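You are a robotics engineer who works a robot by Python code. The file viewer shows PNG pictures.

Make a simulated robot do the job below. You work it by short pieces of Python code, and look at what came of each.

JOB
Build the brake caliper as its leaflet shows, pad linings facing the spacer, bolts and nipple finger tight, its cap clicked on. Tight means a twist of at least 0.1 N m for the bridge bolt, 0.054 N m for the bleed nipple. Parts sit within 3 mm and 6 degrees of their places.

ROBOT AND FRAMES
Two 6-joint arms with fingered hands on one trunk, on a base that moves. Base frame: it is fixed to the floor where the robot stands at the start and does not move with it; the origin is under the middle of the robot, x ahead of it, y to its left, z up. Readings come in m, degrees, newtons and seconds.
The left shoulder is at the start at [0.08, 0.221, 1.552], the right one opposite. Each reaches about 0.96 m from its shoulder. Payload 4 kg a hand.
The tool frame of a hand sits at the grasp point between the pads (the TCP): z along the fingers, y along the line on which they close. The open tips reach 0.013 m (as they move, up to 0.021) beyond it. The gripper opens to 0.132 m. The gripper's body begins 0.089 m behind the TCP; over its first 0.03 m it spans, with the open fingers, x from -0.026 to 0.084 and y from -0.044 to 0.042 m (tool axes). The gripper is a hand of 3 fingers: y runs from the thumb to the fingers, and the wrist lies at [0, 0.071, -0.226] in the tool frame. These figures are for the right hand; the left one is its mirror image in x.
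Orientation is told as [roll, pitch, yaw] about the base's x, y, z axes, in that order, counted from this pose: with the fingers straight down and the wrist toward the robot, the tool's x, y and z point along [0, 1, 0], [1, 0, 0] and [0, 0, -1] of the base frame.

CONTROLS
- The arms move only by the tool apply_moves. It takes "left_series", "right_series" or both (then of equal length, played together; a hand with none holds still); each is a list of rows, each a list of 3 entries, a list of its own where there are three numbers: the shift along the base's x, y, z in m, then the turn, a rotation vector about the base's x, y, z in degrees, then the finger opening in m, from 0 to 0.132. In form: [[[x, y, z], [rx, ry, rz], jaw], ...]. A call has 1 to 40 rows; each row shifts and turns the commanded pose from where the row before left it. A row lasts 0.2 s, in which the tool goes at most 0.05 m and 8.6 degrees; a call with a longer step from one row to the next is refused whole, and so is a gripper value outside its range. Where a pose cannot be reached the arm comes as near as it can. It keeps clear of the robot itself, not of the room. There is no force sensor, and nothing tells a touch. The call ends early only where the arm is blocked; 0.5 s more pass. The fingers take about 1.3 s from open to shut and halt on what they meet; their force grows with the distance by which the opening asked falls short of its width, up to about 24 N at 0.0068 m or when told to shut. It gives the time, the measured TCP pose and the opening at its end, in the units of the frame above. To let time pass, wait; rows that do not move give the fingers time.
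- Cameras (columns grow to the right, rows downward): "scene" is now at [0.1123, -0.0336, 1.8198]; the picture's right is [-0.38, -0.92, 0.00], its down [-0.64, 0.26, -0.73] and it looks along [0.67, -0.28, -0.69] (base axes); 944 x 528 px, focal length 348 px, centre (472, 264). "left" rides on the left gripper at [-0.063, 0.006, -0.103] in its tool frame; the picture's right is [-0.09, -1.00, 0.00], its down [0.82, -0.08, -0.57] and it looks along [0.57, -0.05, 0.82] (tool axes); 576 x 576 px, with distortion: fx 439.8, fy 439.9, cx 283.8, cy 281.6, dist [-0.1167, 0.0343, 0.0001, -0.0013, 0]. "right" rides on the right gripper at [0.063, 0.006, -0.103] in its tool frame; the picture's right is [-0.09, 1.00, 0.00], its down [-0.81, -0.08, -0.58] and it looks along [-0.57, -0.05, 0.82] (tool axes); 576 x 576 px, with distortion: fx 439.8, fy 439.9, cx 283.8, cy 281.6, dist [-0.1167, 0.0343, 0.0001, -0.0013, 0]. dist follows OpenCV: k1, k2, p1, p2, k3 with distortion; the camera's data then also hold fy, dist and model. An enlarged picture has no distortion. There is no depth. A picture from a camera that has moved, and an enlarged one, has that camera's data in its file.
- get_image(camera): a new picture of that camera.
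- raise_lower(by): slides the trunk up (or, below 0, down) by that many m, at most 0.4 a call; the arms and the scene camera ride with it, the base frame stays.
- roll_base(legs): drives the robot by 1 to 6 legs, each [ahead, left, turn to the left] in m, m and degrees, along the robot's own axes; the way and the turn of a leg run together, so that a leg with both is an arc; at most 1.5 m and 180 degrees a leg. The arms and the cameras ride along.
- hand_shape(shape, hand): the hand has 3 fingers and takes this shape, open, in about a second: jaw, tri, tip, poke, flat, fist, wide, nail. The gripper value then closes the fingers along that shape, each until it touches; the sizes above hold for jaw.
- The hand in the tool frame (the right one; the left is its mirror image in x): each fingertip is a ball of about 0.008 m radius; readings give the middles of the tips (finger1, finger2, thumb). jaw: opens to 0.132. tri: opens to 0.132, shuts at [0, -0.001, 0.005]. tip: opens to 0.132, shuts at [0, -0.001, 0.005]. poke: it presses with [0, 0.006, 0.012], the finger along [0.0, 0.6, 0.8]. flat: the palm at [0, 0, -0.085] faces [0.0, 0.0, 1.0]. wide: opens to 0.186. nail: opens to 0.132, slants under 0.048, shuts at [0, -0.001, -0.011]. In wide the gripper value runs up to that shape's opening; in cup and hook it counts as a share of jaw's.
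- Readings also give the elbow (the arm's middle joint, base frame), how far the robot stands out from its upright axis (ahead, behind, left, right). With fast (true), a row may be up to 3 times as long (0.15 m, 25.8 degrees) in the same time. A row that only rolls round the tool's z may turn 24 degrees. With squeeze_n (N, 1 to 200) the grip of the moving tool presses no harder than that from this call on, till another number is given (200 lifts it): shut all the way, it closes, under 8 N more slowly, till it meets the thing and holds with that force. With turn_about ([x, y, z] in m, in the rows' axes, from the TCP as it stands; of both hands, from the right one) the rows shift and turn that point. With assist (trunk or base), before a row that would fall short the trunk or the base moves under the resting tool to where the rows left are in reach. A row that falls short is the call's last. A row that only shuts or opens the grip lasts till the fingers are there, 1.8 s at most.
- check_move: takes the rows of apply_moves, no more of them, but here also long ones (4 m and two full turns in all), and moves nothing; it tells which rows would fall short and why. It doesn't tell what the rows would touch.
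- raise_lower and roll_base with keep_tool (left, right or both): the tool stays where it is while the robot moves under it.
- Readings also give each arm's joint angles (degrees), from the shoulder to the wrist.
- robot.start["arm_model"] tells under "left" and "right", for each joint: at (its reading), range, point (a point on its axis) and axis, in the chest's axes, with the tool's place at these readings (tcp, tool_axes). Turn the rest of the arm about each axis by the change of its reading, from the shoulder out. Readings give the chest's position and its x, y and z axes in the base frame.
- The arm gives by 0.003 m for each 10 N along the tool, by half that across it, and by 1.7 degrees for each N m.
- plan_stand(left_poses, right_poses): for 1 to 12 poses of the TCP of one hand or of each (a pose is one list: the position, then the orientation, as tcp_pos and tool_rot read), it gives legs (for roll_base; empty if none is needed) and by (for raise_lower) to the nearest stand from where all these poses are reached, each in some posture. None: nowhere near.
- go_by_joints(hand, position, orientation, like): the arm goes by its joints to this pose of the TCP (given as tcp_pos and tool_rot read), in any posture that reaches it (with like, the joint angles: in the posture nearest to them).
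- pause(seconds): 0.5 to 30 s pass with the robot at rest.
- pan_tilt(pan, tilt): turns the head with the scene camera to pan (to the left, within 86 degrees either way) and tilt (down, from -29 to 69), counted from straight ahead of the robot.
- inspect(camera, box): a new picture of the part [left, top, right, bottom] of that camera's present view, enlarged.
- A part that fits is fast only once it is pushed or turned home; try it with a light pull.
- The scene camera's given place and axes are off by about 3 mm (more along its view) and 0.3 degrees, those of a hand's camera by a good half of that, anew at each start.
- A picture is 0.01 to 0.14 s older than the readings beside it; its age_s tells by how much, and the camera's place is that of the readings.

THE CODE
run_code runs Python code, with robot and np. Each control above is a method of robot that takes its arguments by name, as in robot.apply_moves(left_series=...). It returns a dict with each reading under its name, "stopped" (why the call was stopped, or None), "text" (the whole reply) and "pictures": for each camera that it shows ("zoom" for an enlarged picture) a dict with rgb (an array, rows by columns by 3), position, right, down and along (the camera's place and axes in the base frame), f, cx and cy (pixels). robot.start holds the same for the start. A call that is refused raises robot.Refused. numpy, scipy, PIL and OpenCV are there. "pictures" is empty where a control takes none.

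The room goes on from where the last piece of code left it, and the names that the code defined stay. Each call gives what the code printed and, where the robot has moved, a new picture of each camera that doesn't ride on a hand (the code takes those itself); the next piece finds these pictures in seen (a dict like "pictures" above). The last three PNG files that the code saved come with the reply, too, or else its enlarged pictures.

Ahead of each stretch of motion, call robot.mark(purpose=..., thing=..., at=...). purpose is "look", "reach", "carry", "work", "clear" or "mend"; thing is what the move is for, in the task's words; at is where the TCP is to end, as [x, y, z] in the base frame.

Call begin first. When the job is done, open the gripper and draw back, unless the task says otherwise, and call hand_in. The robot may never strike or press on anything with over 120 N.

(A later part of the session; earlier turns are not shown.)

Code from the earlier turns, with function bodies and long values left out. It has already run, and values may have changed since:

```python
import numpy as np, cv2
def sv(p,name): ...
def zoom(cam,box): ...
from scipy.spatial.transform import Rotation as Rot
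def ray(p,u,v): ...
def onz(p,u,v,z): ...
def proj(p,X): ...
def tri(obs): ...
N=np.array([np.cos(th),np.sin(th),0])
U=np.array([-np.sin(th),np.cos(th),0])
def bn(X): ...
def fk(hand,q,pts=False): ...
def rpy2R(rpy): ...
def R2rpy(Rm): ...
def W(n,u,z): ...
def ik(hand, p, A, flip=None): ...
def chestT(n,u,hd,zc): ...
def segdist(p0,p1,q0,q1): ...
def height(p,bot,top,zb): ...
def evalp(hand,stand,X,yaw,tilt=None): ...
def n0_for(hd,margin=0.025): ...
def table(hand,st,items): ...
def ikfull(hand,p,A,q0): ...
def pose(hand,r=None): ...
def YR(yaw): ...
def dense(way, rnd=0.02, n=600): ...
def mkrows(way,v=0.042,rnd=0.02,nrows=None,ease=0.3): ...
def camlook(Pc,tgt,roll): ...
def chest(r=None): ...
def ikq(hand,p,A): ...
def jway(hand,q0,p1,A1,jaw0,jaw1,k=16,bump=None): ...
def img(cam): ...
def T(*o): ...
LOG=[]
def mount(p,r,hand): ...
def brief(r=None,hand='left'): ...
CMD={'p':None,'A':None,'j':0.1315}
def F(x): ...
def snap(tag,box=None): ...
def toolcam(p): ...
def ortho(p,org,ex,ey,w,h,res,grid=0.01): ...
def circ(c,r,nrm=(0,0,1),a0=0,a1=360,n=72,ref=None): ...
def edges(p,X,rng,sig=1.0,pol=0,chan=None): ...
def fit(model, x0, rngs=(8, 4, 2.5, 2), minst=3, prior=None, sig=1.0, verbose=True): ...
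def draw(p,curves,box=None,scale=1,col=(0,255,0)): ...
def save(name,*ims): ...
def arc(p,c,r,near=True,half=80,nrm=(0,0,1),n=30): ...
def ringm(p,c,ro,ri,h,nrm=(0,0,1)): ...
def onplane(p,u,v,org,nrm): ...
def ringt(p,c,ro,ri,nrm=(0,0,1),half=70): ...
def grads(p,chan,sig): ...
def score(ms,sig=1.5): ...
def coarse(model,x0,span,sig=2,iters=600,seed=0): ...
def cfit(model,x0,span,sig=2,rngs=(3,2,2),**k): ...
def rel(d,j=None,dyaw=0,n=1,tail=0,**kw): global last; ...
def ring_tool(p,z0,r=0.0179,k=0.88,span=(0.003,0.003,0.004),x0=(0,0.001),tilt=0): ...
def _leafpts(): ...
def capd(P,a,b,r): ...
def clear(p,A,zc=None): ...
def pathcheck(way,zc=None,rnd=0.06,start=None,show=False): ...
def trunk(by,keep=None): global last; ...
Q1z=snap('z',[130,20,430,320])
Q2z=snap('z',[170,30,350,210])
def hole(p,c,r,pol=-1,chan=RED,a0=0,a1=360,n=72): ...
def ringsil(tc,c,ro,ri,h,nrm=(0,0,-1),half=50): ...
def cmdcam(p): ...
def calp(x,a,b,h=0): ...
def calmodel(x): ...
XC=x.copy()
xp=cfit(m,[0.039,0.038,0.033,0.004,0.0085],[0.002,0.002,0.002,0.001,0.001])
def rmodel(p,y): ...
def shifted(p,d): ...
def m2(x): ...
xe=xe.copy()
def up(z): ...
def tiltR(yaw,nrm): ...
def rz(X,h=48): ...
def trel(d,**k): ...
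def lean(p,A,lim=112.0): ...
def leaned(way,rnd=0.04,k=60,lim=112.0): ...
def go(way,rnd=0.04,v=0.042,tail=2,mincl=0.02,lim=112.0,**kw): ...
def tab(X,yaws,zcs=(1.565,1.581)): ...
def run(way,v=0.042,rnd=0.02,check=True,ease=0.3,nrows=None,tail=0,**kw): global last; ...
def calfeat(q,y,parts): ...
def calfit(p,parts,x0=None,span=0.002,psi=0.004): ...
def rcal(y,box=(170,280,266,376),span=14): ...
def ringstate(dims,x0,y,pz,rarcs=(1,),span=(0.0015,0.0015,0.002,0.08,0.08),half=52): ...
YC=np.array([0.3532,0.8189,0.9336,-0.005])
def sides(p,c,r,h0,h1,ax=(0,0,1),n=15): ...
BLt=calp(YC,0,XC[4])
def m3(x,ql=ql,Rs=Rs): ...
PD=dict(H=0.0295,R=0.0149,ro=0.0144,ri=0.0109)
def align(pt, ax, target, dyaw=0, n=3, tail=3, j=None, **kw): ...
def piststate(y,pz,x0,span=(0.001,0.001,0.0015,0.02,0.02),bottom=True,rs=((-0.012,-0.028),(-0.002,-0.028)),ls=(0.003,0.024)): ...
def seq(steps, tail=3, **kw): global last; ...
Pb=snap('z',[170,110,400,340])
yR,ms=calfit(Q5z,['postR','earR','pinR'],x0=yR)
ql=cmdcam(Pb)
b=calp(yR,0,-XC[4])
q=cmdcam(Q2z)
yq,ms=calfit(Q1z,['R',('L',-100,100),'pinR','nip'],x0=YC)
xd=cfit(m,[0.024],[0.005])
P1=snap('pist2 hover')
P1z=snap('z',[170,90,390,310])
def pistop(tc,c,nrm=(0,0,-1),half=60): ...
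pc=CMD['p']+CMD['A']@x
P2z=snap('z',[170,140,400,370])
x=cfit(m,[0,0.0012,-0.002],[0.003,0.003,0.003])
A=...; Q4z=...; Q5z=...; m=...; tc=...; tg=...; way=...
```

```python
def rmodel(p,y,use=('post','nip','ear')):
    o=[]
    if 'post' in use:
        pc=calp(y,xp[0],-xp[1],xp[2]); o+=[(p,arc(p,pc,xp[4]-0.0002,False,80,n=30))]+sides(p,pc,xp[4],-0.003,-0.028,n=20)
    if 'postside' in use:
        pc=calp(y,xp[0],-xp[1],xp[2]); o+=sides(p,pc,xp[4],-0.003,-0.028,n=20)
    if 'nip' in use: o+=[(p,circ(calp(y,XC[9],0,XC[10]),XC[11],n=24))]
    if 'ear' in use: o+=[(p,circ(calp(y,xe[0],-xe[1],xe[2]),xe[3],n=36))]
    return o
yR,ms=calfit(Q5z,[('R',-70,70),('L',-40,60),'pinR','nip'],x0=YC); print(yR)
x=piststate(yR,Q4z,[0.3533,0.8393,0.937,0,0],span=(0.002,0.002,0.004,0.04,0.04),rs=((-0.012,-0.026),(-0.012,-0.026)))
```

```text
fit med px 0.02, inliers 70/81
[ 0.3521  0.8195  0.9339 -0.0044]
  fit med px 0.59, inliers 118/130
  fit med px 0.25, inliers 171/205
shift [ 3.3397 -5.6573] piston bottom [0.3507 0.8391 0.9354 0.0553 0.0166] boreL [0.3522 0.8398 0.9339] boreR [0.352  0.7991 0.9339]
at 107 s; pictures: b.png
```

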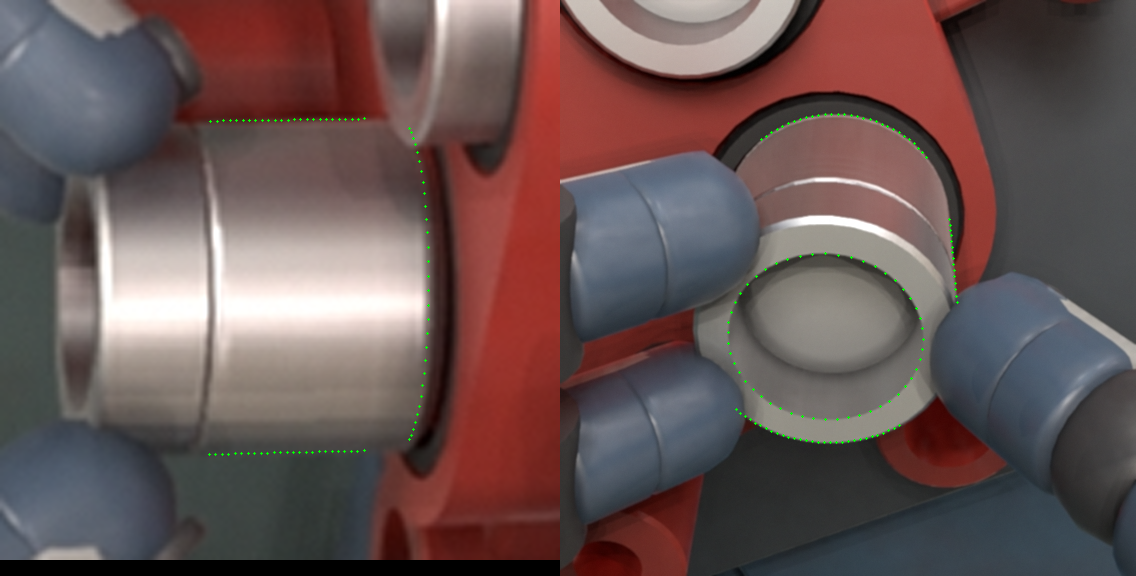

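```python
b=calp(yR,0,XC[4])
align(W(*x[:3]),x[3]*N+x[4]*U+[0,0,1],b+[0,0,0.0013],n=2)
Q4z=snap('z',[170,110,400,340]); Q5z=snap('z',[110,0,450,340])
yR,ms=calfit(Q5z,[('R',-70,70),('L',-40,60),'pinR','nip'],x0=yR); print(yR)
x=piststate(yR,Q4z,[*bn(b+[0,0,0.0012]),0,0],span=(0.001,0.001,0.002,0.03,0.03),rs=((-0.012,-0.026),(-0.012,-0.026)))
```

```text
t 108.4 stopped None | tcp [0.3508 0.8398 0.9664] rot [2.4, -2.1, -70.3] open 0.0209 tips [[-0.0121, 0.018, 0.005], [0.0122, 0.0176, 0.0047], [-0.0006, -0.019, 0.0047]] q [83.3, 31.4, 0.0, 50.6, -31.6, -103.2, -53.7] chest z 1.5816 {}
   err mm (n,u,z) [ 0.2 -0.1  0.8] rows 5
  fit med px 0.01, inliers 74/81
[ 0.3526  0.8192  0.9333 -0.0051]
  fit med px 0.50, inliers 104/130
  fit med px 0.25, inliers 172/205
shift [ 1.8721 -4.1585] piston bottom [ 0.3523  0.8394  0.9351 -0.0003  0.0043] boreL [0.3527 0.8396 0.9333] boreR [0.3525 0.7988 0.9333]
at 108 s; pictures: scene, b.png
```

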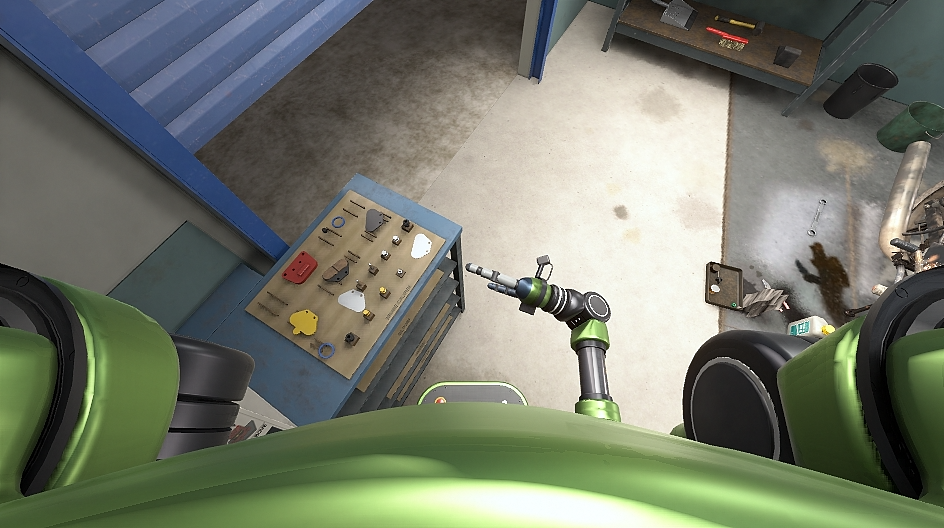

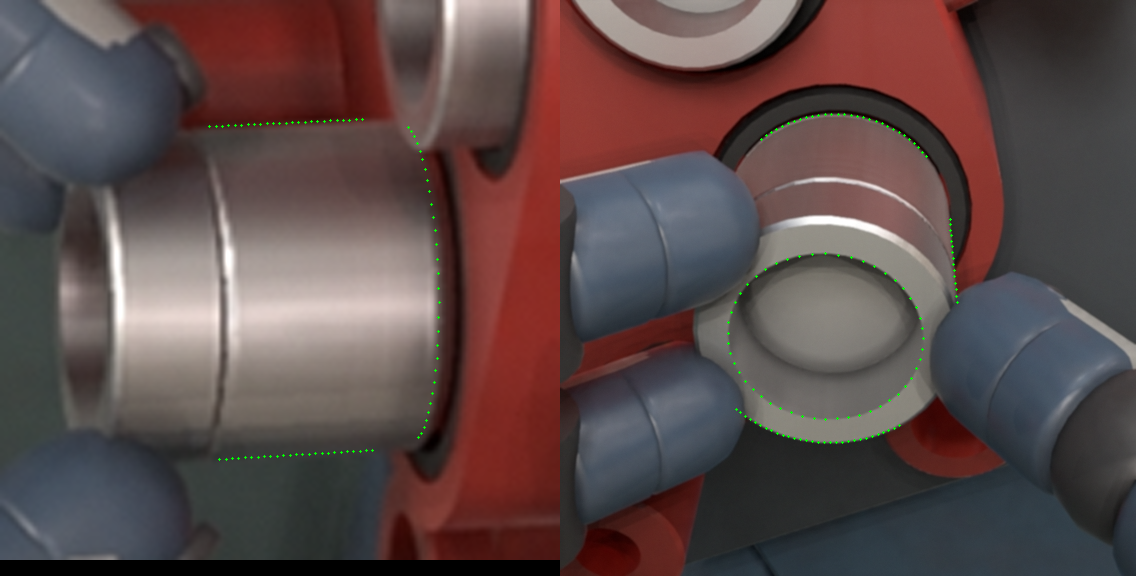

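```python
print(clear(CMD['p']-[0,0,0.016],CMD['A']))
seq([(0.0004,0.0002,-0.0004),(0,0,-0.001),(0,0,-0.002),(0,0,-0.003),(0,0,-0.003),(0,0,-0.003),(0,0,-0.003)],tail=2)
Pa=snap('z',[170,110,400,340]); Ra=zoom('right',[175,290,245,360])
err=(pose('left')[0]-CMD['p'])[2]
if err<0.002:
    robot.mark(purpose='clear',thing='piston (second)',at=F(CMD['p']))
    rel([0,0,0],j=0.031,tail=2)
Pb=snap('z',[170,110,400,340]); save('a.png',Pa['rgb'],Pb['rgb']); save('b.png',Ra['rgb'],zoom('right',[175,290,245,360])['rgb'])
```

```text
{'cl': np.float64(0.03898880027284645), 'q6': np.float64(100.22053184875803), 'D': np.float64(0.6889947799559876), 'q1': np.float64(82.94688512917728), 'q4': np.float64(46.38570266235509)}
t 110.5 stopped None | tcp [0.3518 0.8389 0.9508] rot [2.5, -2.2, -70.5] open 0.0163 tips [[-0.0116, 0.0134, 0.0044], [0.012, 0.01, 0.0019], [0.0001, -0.0081, 0.0001]] q [83.3, 32.5, 0.0, 46.0, -31.1, -100.2, -51.8] chest z 1.5816 {}
   err mm [ 0.8 -1.2  0.6] cmd z 0.9502
t 112.2 stopped None | tcp [0.3504 0.8388 0.9515] rot [2.4, -2.1, -70.4] open 0.031 tips [[-0.0124, 0.0242, 0.0061], [0.0126, 0.0222, 0.0052], [0.0002, -0.0253, 0.0037]] q [83.3, 32.5, 0.0, 46.0, -31.2, -100.3, -51.8] chest z 1.5816 {}
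   err mm [-0.6 -1.3  1.3]
at 112 s; pictures: scene, a.png, b.png
```

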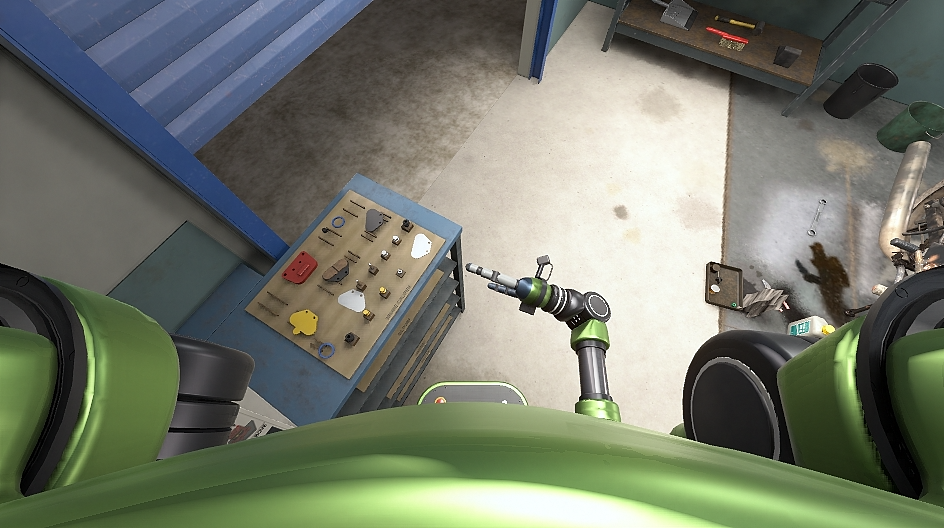

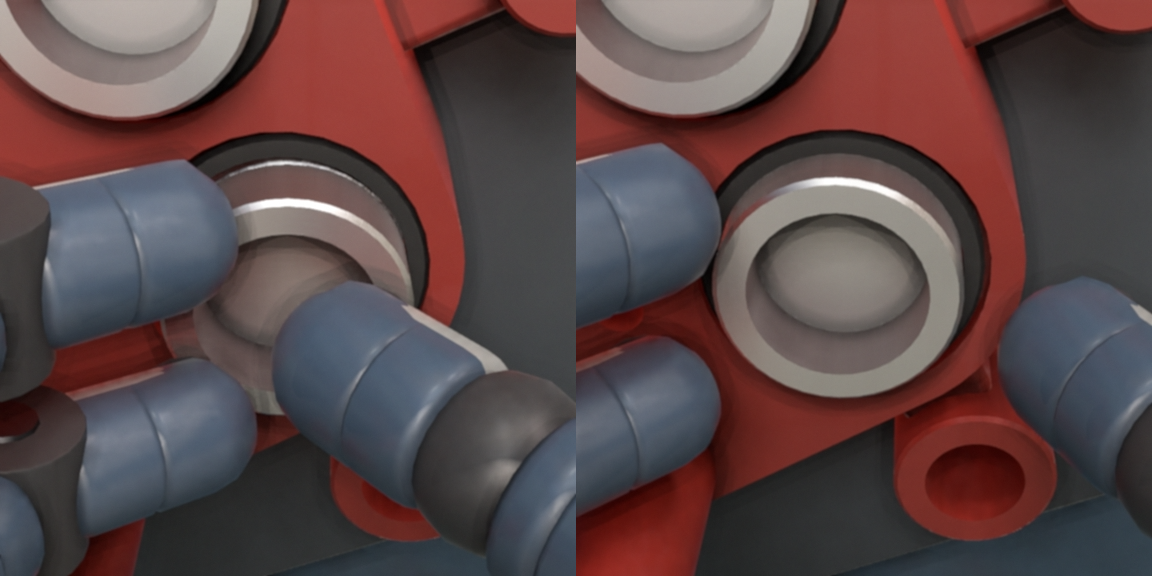

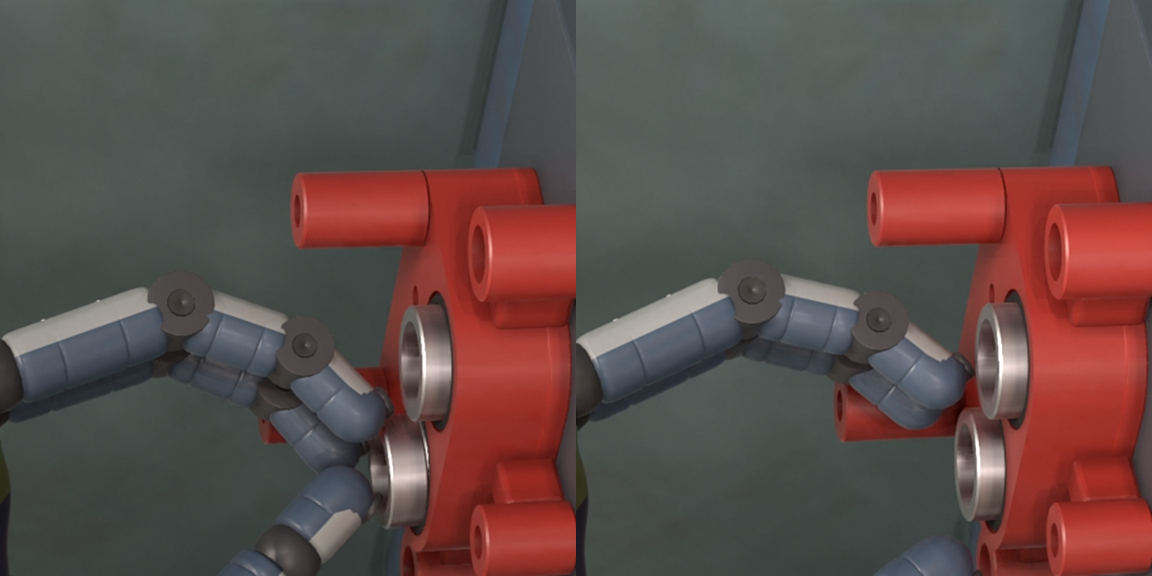

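```python
tab(W(0.339,0.187,0.886),(-250,-235,-220,-205,-185),zcs=(1.55,1.565))
tab(W(0.352,0.797,0.933),(-15,-10,-5),zcs=(1.56,1.567))
tab(W(0.352,0.839,0.933),(-70,),zcs=(1.56,1.567))
Pp=[p for p in LOG if p['tag']=='pist1 hover'][0]; q=cmdcam(Pp)
BLU=(-1,0,1)
def bootsil(q,c,ro,ri,h,nr,half=80):
    nr=np.array(nr,float)/np.linalg.norm(nr); b=c-h*nr
    return [(q,arc(q,c,ro,False,half,nr),1,BLU),(q,arc(q,b,ro,True,half,nr),1,BLU),(q,arc(q,c,ri,True,half,nr),-1,BLU),(q,arc(q,b,ri,False,half,nr),-1,BLU)]
a=bn(onz(q,176,220,0.90)); print(a)
m=lambda x: bootsil(q,W(*x[:3]),x[5],x[6],x[7],x[3]*N+x[4]*U+[0,0,1])
x=cfit(m,[*a,-0.2,0,0.0195,0.0152,0.004],[0.003,0.003,0,0.15,0.15,0.002,0.002,0.001]); print(x); XB1=x
Ps=[p for p in LOG if p['tag']=='seal1 low'][0]; q2=cmdcam(Ps); a=bn(onz(q2,276,402,0.896)); print(a)
m2=lambda x: bootsil(q2,W(*x[:3]),x[3],x[4],x[5],[0,0,1])
x2=cfit(m2,[*a,0.0195,0.0152,0.004],[0.003,0.003,0,0.002,0.002,0.001]); print(x2); XB2=x2
save('a.png',draw(q,[a[1] for a in m(x)],[80,90,250,270],3),draw(q2,[a[1] for a in m2(x2)],[160,320,360,490],3))
```

```text
zc 1.55 z 0.886 -250: c235 w35 D691 | -235: c246 w40 D696 | -220: c261 w47 D705 | -205: c287 w53 D717 | -185: --
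zc 1.565 z 0.886 -250: c245 w31 D700 | -235: c257 w36 D706 | -220: c277 w43 D714 | -205: -- | -185: --
zc 1.56 z 0.933 -15: c45 w112 D708 | -10: c44 w112 D708 | -5: c42 w112 D707
zc 1.567 z 0.933 -15: c54 w110 D712 | -10: c53 w110 D712 | -5: c51 w110 D711
zc 1.56 z 0.933 -70: c32 w101 D699
zc 1.567 z 0.933 -70: c39 w99 D703
[0.1127 0.511  0.9   ]
  fit med px 0.19, inliers 103/120
[ 0.111   0.5123  0.9    -0.2717  0.0344  0.0193  0.0152  0.0039]
[0.3355 0.1912 0.896 ]
  fit med px 0.18, inliers 113/120
[0.3356 0.1881 0.896  0.0188 0.015  0.004 ]
at 112 s; pictures: a.png
```

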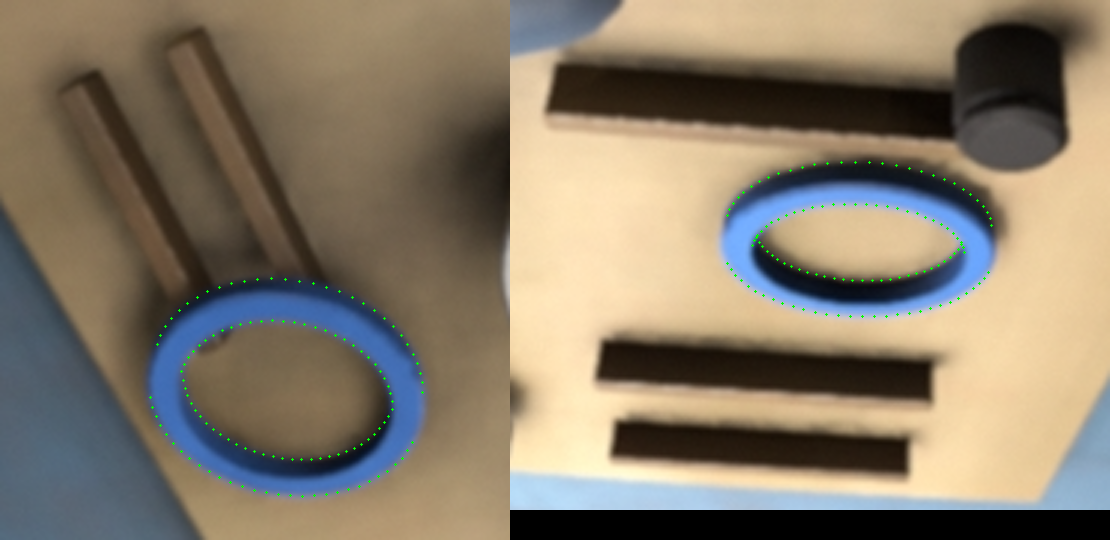

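```python
robot.mark(purpose='reach',thing='dust boot',at=F(W(0.3356,0.188,0.886)))
way=[(up(1.0),YR(-70.5),0.031),(W(0.335,0.62,1.01),YR(-115),0.08),(W(0.335,0.30,0.99),YR(-205),0.13),(W(0.3356,0.19,0.945),YR(-226),0.13)]
ok=go(way,rnd=0.04,tail=0)
if ok:
    trunk(-0.014)
    last=robot.hand_shape(shape='nail',hand='left'); CMD['j']=0.132; brief()
    P1=snap('boot2 hover'); P1z=snap('z',[170,80,400,310]); q=cmdcam(P1z)
    m2=lambda x: bootsil(q,W(*x[:3]),x[3],x[4],x[5],[0,0,1])
    x2=cfit(m2,[0.3356,0.188,0.896,0.019,0.0152,0.004],[0.004,0.004,0,0.001,0.001,0.001]); print(x2)
    save('a.png',P1['rgb'],draw(q,[a[1] for a in m2(x2)]))
```

```text
max lean 0.0, at end 0.0
path: clearance 0.040  wrist 111  reach 0.687  q1 83
t 118.7 stopped None | tcp [0.3355 0.1888 0.9457] rot [0.0, 0.0, 134.0] open 0.1286 tips [[-0.0123, 0.0735, 0.0052], [0.0123, 0.073, 0.005], [0.0006, -0.0739, 0.0036]] q [15.0, 27.9, 0.0, 52.4, -31.5, -51.9, -126.9] chest z 1.5815 {}
   err mm (n,u,z) [-0.1 -1.2  0.7] rows 30
t 119.5 stopped None | tcp [0.3358 0.1877 0.9318] rot [0.0, 0.0, 134.0] open 0.1286 tips [[-0.0123, 0.0735, 0.0052], [0.0123, 0.073, 0.005], [0.0006, -0.0739, 0.0036]] q [15.0, 28.1, 0.0, 51.6, -31.8, -51.4, -126.5] chest z 1.5704 {}
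   err mm [ 0.2 -2.3  0.8] [-0.82, 0.02]
t 120.4 stopped None | tcp [0.3357 0.1877 0.9318] rot [0.0, 0.0, 134.0] open 0.1304 tips [[-0.0125, 0.0741, 0.0049], [0.0121, 0.0747, 0.0046], [0.0001, -0.0745, 0.0037]] q [15.0, 28.1, 0.0, 51.5, -31.8, -51.3, -126.4] chest z 1.5704 {}
  fit med px 0.25, inliers 109/120
[0.3374 0.1879 0.896  0.0192 0.0151 0.0037]
at 120 s; pictures: scene, a.png
```

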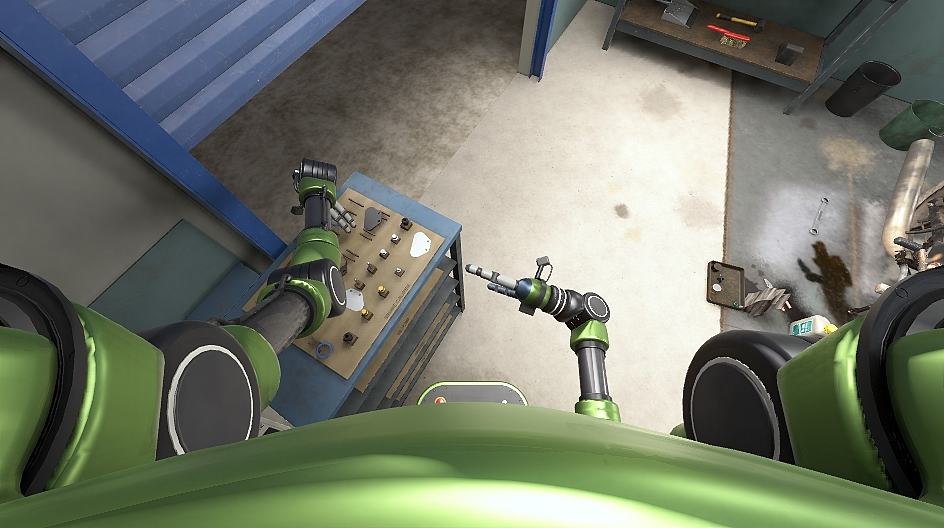

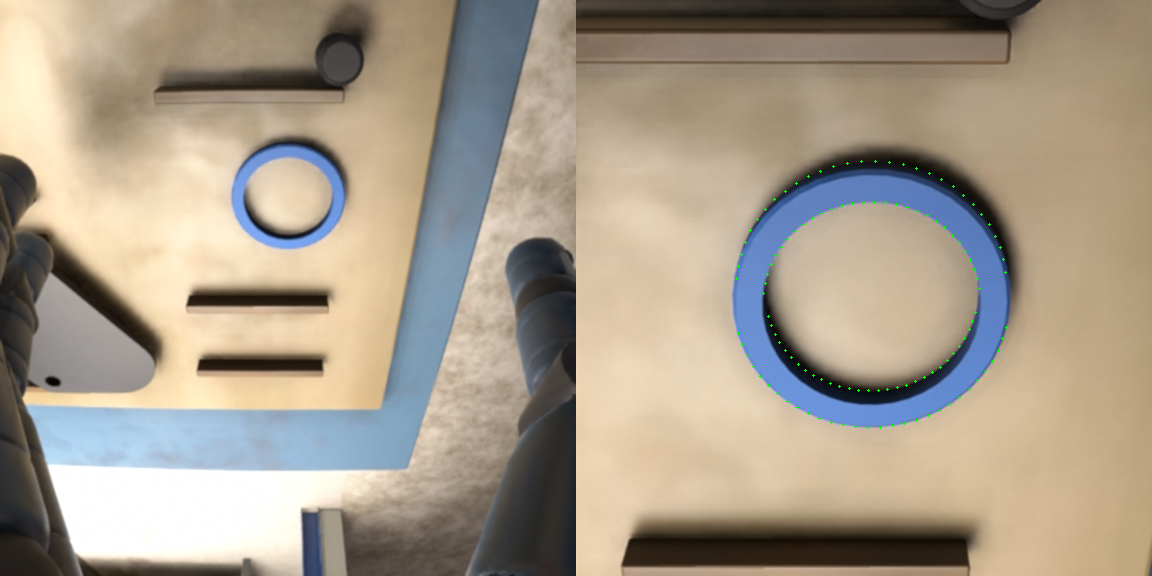

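```python
A=CMD['A']; rc=W(*x2[:3]); tg=rc-A@np.array([0,0.0012,0]); tg[2]=0.8865
print(clear(tg,A))
run([(tg+[0,0,0.03],A,0.06),(tg+[0,0,0.018],A,0.044),(tg+[0,0,0.004],A,0.044),(tg,A,0.044)],nrows=9,tail=3,rnd=0.004)
BD=dict(ro=0.0191,ri=0.0152,h=0.0039)
P2z=snap('z',[150,130,420,400]); tc=toolcam(P2z)
m=lambda x: bootsil(tc,np.array(x[:3]),BD['ro'],BD['ri'],BD['h'],[0,0,-1],half=70)
x=cfit(m,[0,0.0012,-0.009],[0.003,0.003,0.004]); print(x)
save('a.png',draw(tc,[a[1] for a in m(x)]),rz(rc,40)['rgb'])
```

```text
{'cl': np.float64(0.27361851393982234), 'q6': np.float64(39.428077124841344), 'D': np.float64(0.7128259994648485), 'q1': np.float64(15.047708071489945), 'q4': np.float64(29.365269793577745)}
t 123.6 stopped None | tcp [0.3391 0.1861 0.8861] rot [0.0, 0.0, 133.9] open 0.0439 tips [[-0.0123, 0.0301, -0.0113], [0.0119, 0.03, -0.0113], [-0.0006, -0.0313, -0.0113]] q [15.0, 33.9, 0.0, 33.9, -38.3, -41.6, -117.1] chest z 1.5673 {}
   err mm (n,u,z) [ 0.5 -1.7 -0.4] rows 12
  fit med px 0.51, inliers 87/120
[ 0.0007  0.0013 -0.0096]
Traceback (most recent call last):
  File "code92", line 9, in <module>
    save('a.png',draw(tc,[a[1] for a in m(x)]),rz(rc,40)['rgb'])
                                               ~~^^^^^^^
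  File "code53", line 14, in rz
    c=proj(img('right'),X).astype(int); return zoom('right',[int(c[0])-h,int(c[1])-h,int(c[0])+h,int(c[1])+h])
                                               ~~~~^^^^^^^^^^^^^^^^^^^^^^^^^^^^^^^^^^^^^^^^^^^^^^^^^^^^^^^^^^^
  File "code2", line 3, in zoom
    return robot.inspect(camera=cam,box=box)['pictures']['zoom']
           ~~~~~~~~~~~~~^^^^^^^^^^^^^^^^^^^^
Refused: -22 is not a number from 0 to 576
at 124 s; pictures: scene, 314_zoom.png
```

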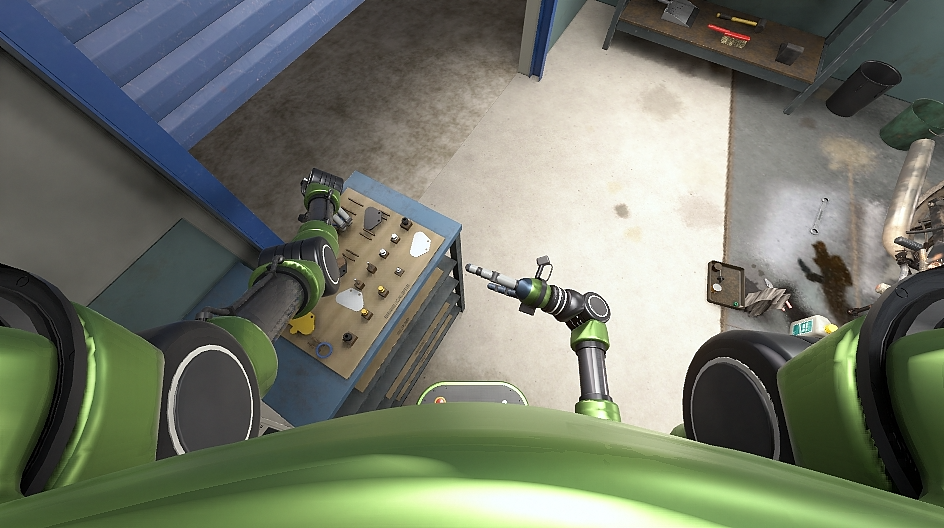

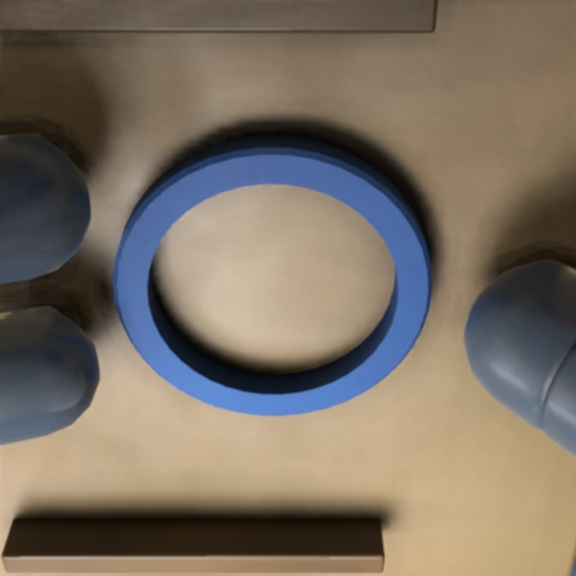

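```python
def rz(X,h=48):
    c=proj(img('right'),X).astype(int); c=np.clip(c,h,576-h); return zoom('right',[int(c[0])-h,int(c[1])-h,int(c[0])+h,int(c[1])+h])
trel([0.0004,0,0.0009],n=1,tail=2)
rel([0,0,0],j=0.0,squeeze_n=5)
Pa=snap('z',[150,130,420,400])
robot.mark(purpose='carry',thing='dust boot',at=F(W(0.353,0.839,0.932)))
rel([0,0,0.032],n=4,tail=1)
Pb=snap('z',[190,165,375,350]); tc=toolcam(Pb)
m=lambda x: bootsil(tc,np.array(x[:3]),BD['ro'],BD['ri'],BD['h'],[x[3],x[4],-1],half=50)
xh=cfit(m,[0,0.0012,-0.01,0,0],[0.003,0.003,0.004,0.1,0.1]); print(xh)
save('a.png',Pa['rgb'],draw(tc,[a[1] for a in m(xh)]))
```

```text
t 124.2 stopped None | tcp [0.3383 0.1872 0.8869] rot [0.0, 0.1, 134.0] open 0.0439 tips [[-0.0123, 0.0301, -0.0113], [0.0119, 0.03, -0.0113], [-0.0006, -0.0313, -0.0113]] q [15.1, 34.2, 0.0, 33.2, -38.6, -41.2, -116.7] chest z 1.5673 {}
   err mm [-0.2 -0.2  1.3]
t 125.6 stopped None | tcp [0.3383 0.1872 0.8869] rot [0.0, 0.0, 134.0] open 0.029 tips [[-0.0119, 0.0219, -0.0114], [0.0125, 0.0211, -0.0113], [0.0006, -0.023, -0.0127]] q [15.1, 34.2, 0.0, 33.2, -38.5, -41.2, -116.8] chest z 1.5673 {}
   err mm [-0.2 -0.2  1.3]
t 126.9 stopped None | tcp [0.3391 0.1885 0.9181] rot [0.0, 0.0, 134.0] open 0.0275 tips [[-0.012, 0.02, -0.0115], [0.0118, 0.0202, -0.0114], [0.0001, -0.023, -0.0121]] q [15.1, 29.8, 0.0, 46.8, -33.1, -48.7, -124.5] chest z 1.5673 {}
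   err mm [0.6 1.1 0.5]
  fit med px 0.29, inliers 101/120
[-0.0007 -0.0022 -0.0102  0.0322 -0.08  ]
at 127 s; pictures: scene, a.png
```

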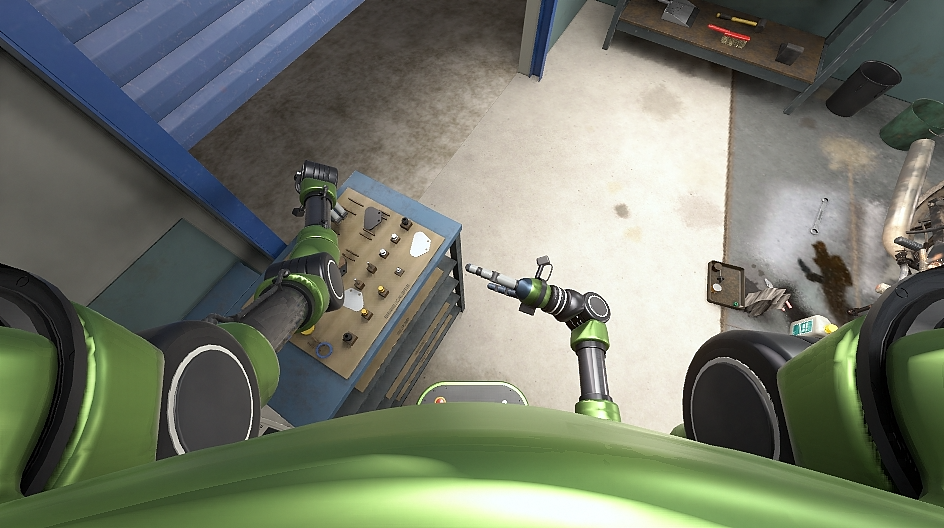

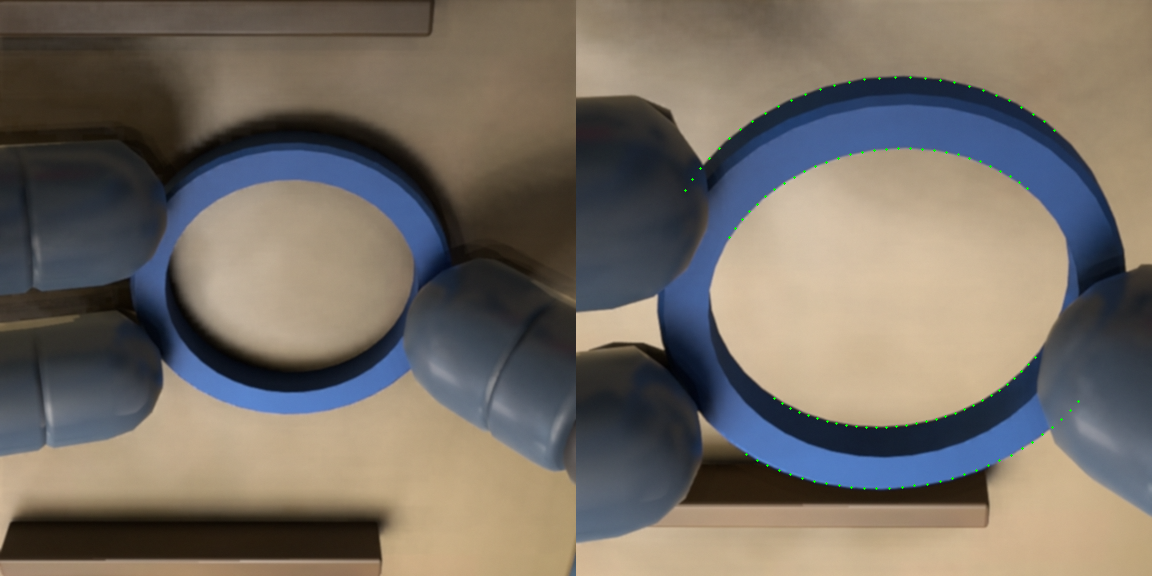

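```python
def level(yaw,n_tool):
    A=YR(yaw); ax=A@(np.array(n_tool,float)/np.linalg.norm(n_tool)); v=np.cross(ax,[0,0,1]); s=np.linalg.norm(v)
    return Rot.from_rotvec(v/s*np.arcsin(s)).as_matrix()@A if s>1e-9 else A
A=level(-70.5,[xh[3],xh[4],-1]); tg=BLt+[0,0,0.007+0.004+BD['h']]-A@xh[:3]
print(clear(tg,A),clear(tg-[0,0,0.008],A))
hv=tg.copy(); hv[2]=0.995
way=[(up(0.97),CMD['A'],0),(W(0.335,0.40,1.0),YR(-185),0),(W(0.338,0.63,1.015),YR(-115),0),(hv,A,0),(tg,A,0)]
ok=go(way,rnd=0.03,v=0.04)
if ok:
    Q4z=snap('z',[190,165,375,350]); Q5z=snap('z',[110,0,450,340])
    save('a.png',Q5z['rgb'],Q4z['rgb']); sv(zoom('right',[170,280,266,376]),'b.png')
```

```text
{'cl': np.float64(0.056582807644137804), 'q6': np.float64(99.35339446538653), 'D': np.float64(0.7123293317509993), 'q1': np.float64(80.91948819449901), 'q4': np.float64(29.883939814894262)} {'cl': np.float64(0.062499899442903455), 'q6': np.float64(96.47753867827451), 'D': np.float64(0.7169617026297515), 'q1': np.float64(80.91807506414986), 'q4': np.float64(24.220812243111983)}
max lean 0.8, at end 0.0
path: clearance 0.033  wrist 112  reach 0.712  q1 81
t 134.4 stopped None | tcp [0.3561 0.8393 0.937 ] rot [1.8, 4.7, -70.3] open 0.0272 tips [[-0.0116, 0.0209, -0.0103], [0.0125, 0.0213, -0.0113], [-0.0004, -0.0227, -0.0132]] q [81.1, 41.0, 0.0, 29.2, -34.7, -99.2, -46.8] chest z 1.5677 {}
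   err mm (n,u,z) [ 1.1 -0.2 -1.2] rows 35
at 134 s; pictures: scene, a.png, b.png
```

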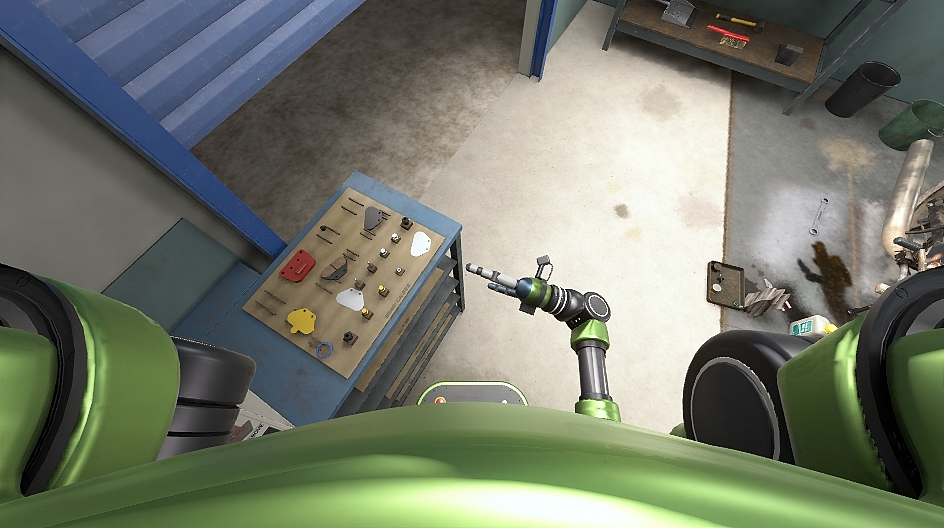

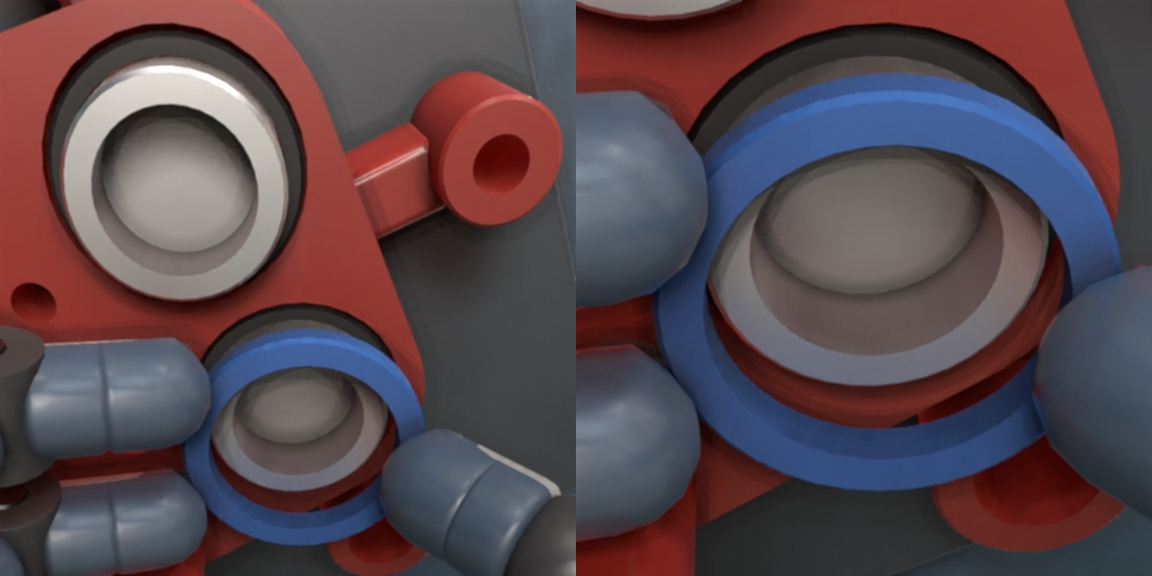

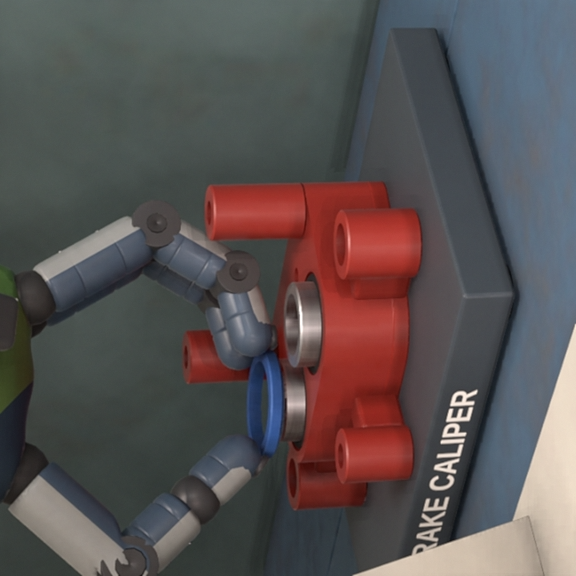

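```python
def bootstate(y,pz,side,x0,free=False,rfull=True,half=50):
    Rs,d=rcal(y); ql=cmdcam(pz); b=bn(calp(y,0,side*XC[4]))
    def mp(x):
        c=W(*x[:3]); return [(ql,arc(ql,c,PD['ro'],False,50)),(ql,arc(ql,c,PD['ri'],False,80))]
    xq=cfit(mp,b+[0,0,PH],[0.001,0.001,0],sig=1.5)
    def m3(x):
        c=W(*x[:3]); nr=x[3]*N+x[4]*U+[0,0,1]
        return bootsil(ql,c,*x[5:8],nr,half=half)+(bootsil(Rs,c,*x[5:8],nr,half=62) if rfull else bootsil(Rs,c,*x[5:8],nr,half=45)[1:3])
    x=cfit(m3,[*x0,BD['ro'],BD['ri'],BD['h']],[0.002,0.002,0.002,0.05,0.05]+([0.0004]*3 if free else [0]*3),sig=1.5)
    print('shift',d,'boot top',x.round(5),'\npiston top',xq,'bore',b)
    c=proj(Rs,W(*x[:3])).astype(int); o=m3(x)
    save('b.png',draw(Rs,[a[1] for a in o[4:]]+[circ(W(*xq),PD['ro'])],[c[0]-50,c[1]-70,c[0]+70,c[1]+70],4),draw(ql,[a[1] for a in o[:4]+mp(xq)]))
    return x,xq
yR,ms=calfit(Q5z,[('R',-70,70),('L',-40,60),'pinR','nip'],x0=YC); print(yR)
Rs,d=rcal(yR); q5=cmdcam(Q5z); b=calp(yR,0,-XC[4])
m=lambda x:[(q5,circ(W(*x),PD['ri'])),(q5,arc(q5,W(*x),PD['ro'],False,70)),(Rs,circ(W(*x),PD['ri'],n=40))]
xq=cfit(m,bn(b)+[0,0,0.007],[0.001,0.001,0.002]); PH=xq[2]-b[2]; print('right piston',xq-bn(b))
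x,xq=bootstate(yR,Q4z,1,[0.3533,0.8393,0.9485,0,0],free=True)
```

```text
fit med px 0.24, inliers 68/81
[ 0.3529  0.8183  0.9337 -0.0048]
  fit med px 0.71, inliers 111/130
  fit med px 0.25, inliers 127/142
right piston [0.0002 0.0006 0.0067]
  fit med px 0.75, inliers 111/130
  fit med px 0.24, inliers 60/60
  fit med px 0.26, inliers 199/240
shift [-1.051   0.9527] boot top [ 0.3534  0.8401  0.947   0.0089 -0.0538  0.0193  0.0151  0.004 ] 
piston top [0.3531 0.8385 0.9404] bore [0.353  0.8387 0.9337]
at 134 s; pictures: b.png
```

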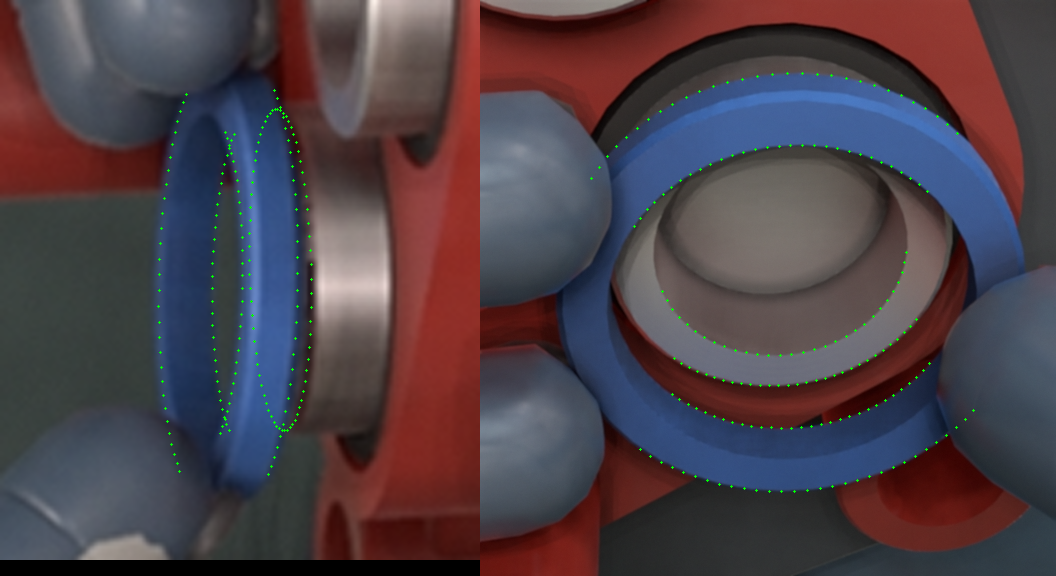

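```python
BD=dict(ro=0.0193,ri=0.0151,h=0.004)
tgt=W(*xq)+[0,0,0.0008+0.004]
align(W(*x[:3]),x[3]*N+x[4]*U+[0,0,1],tgt,n=2)
Q4z=snap('z',[190,165,375,350]); Q5z=snap('z',[110,0,450,340])
yR,ms=calfit(Q5z,[('R',-70,70),('L',-40,60),'pinR','nip'],x0=yR); print(yR)
x,xq=bootstate(yR,Q4z,1,[*bn(tgt),0,0])
```

```text
t 135.5 stopped None | tcp [0.3545 0.8368 0.9358] rot [-0.5, 2.8, -70.5] open 0.0272 tips [[-0.0116, 0.0209, -0.0103], [0.0125, 0.0213, -0.0113], [-0.0004, -0.0227, -0.0132]] q [82.1, 41.1, 0.0, 29.3, -32.5, -98.7, -48.9] chest z 1.5677 {}
   err mm (n,u,z) [-0.3 -0.6 -0.7] rows 5
  fit med px 0.03, inliers 64/81
[ 0.3532  0.8191  0.9337 -0.0023]
  fit med px 0.54, inliers 112/130
  fit med px 0.00, inliers 59/60
  fit med px 0.26, inliers 198/240
shift [-0.4243  0.1706] boot top [ 0.3533  0.8385  0.9453 -0.0052 -0.0008  0.0193  0.0151  0.004 ] 
piston top [0.3533 0.8394 0.9405] bore [0.3532 0.8395 0.9337]
at 136 s; pictures: scene, b.png
```

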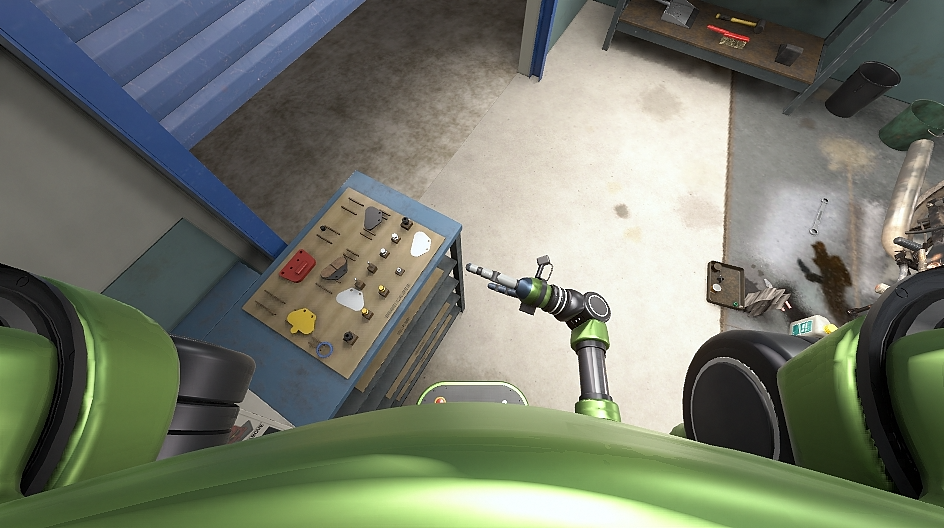

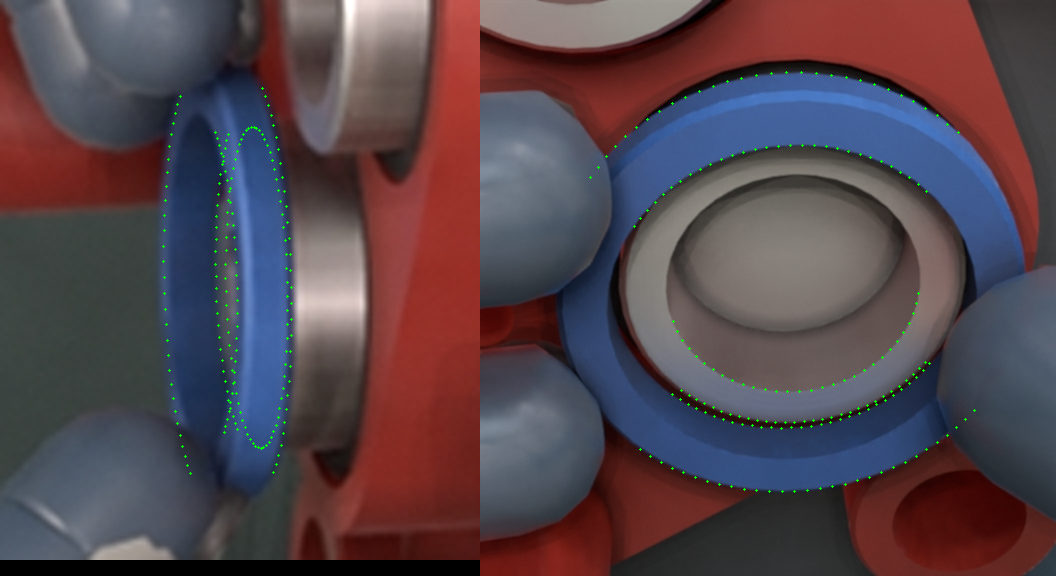

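```python
seq([(0,0.0009,0),(0,0,-0.0005),(0,0,-0.0012),(0,0,-0.0018),(0,0,-0.002)])
Pa=snap('z',[190,165,375,350]); Ra=zoom('right',[175,295,245,365]); save('a.png',Pa['rgb'],Ra['rgb'])
```

```text
t 137.2 stopped None | tcp [0.3558 0.8384 0.9308] rot [-0.5, 2.8, -70.5] open 0.0272 tips [[-0.0116, 0.0209, -0.0103], [0.0125, 0.0213, -0.0113], [-0.0004, -0.0227, -0.0132]] q [82.1, 42.6, 0.0, 25.5, -32.3, -96.8, -47.7] chest z 1.5677 {}
   err mm [ 1.1  0.  -0.2] cmd z 0.9310
at 137 s; pictures: scene, a.png
```

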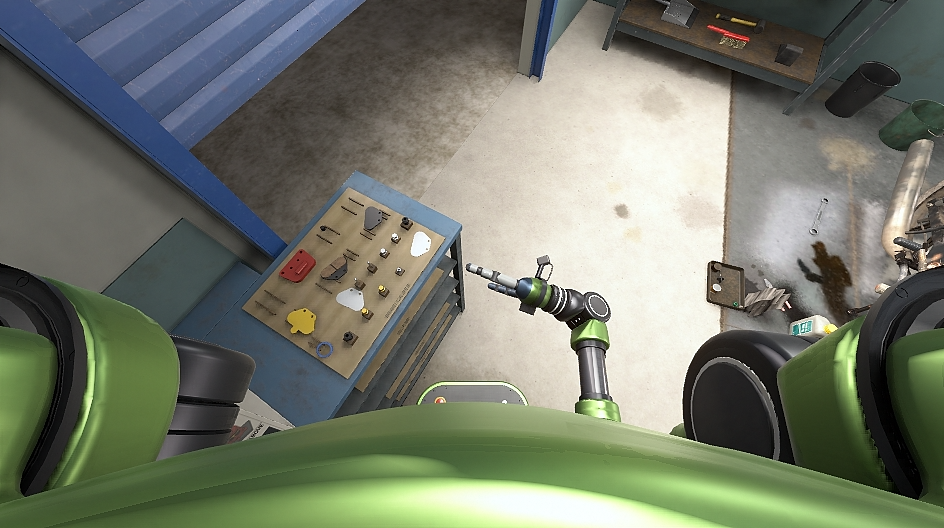

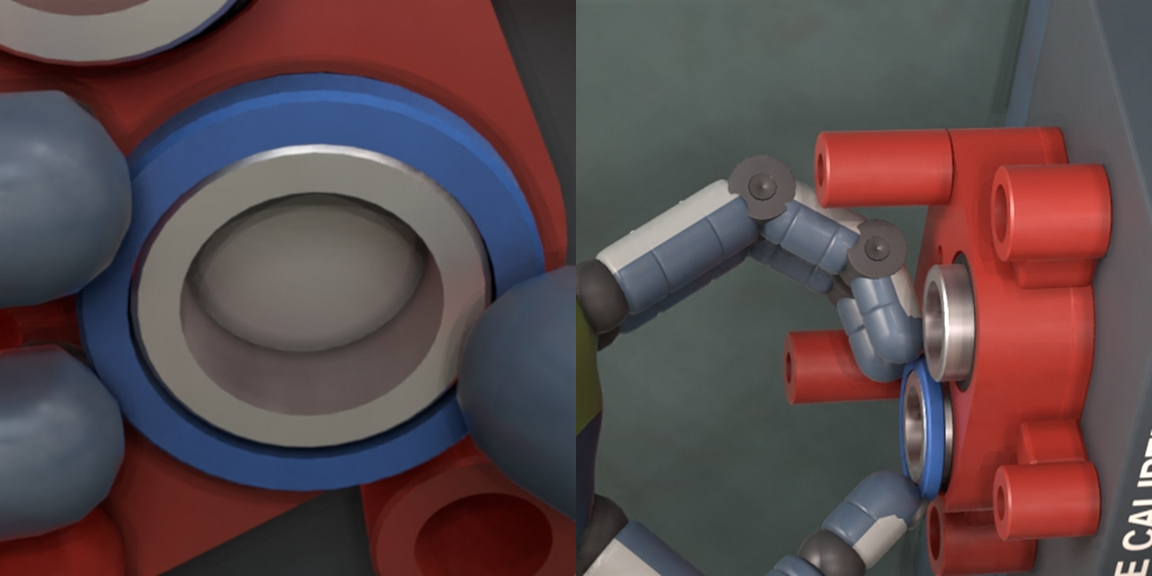

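```python
seq([(0,0,-0.0012)],tail=2)
robot.mark(purpose='clear',thing='dust boot',at=F(CMD['p']))
rel([0,0,0],j=0.036,tail=2)
Pa=snap('z',[190,165,375,350]); Ra=zoom('right',[175,295,245,365]); save('a.png',Pa['rgb'],Ra['rgb'])
Q5z=snap('z',[110,0,450,340]); yR,ms=calfit(Q5z,[('R',-70,70),'pinR','nip'],x0=yR); print(yR)
q=cmdcam(Pa); Rs,d=rcal(yR)
m=lambda x: bootsil(q,W(*x[:3]),BD['ro'],BD['ri'],BD['h'],x[3]*N+x[4]*U+[0,0,1],half=60)[:2]+bootsil(Rs,W(*x[:3]),BD['ro'],BD['ri'],BD['h'],x[3]*N+x[4]*U+[0,0,1],half=60)[1:2]
b=bn(calp(yR,0,XC[4])); x=cfit(m,[*(b+[0,0,0.0045]),0,0],[0.001,0.001,0.002,0.04,0.04]); print(x[:3]-b,x[3:])
```

```text
t 137.9 stopped None | tcp [0.3552 0.8368 0.9301] rot [-0.5, 2.8, -70.5] open 0.0273 tips [[-0.0116, 0.0209, -0.0103], [0.0125, 0.0213, -0.0113], [-0.0004, -0.0227, -0.0132]] q [82.2, 42.7, 0.0, 25.2, -32.3, -96.5, -47.5] chest z 1.5677 {}
   err mm [ 0.4 -1.6  0.3] cmd z 0.9298
t 139.3 stopped None | tcp [0.3554 0.8372 0.9298] rot [-0.5, 2.8, -70.5] open 0.0353 tips [[-0.0119, 0.0252, -0.011], [0.0121, 0.0259, -0.0099], [0.0006, -0.0272, -0.0121]] q [82.2, 43.1, 0.0, 24.3, -32.3, -96.2, -47.3] chest z 1.5677 {}
   err mm [ 0.7 -1.1  0. ]
  fit med px 0.12, inliers 55/69
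[ 0.3533  0.8189  0.9335 -0.0053]
  fit med px 0.72, inliers 97/130
  fit med px 0.23, inliers 80/90
[-0.0002  0.0003  0.0043] [0.0019 0.0043]
at 139 s; pictures: scene, a.png
```

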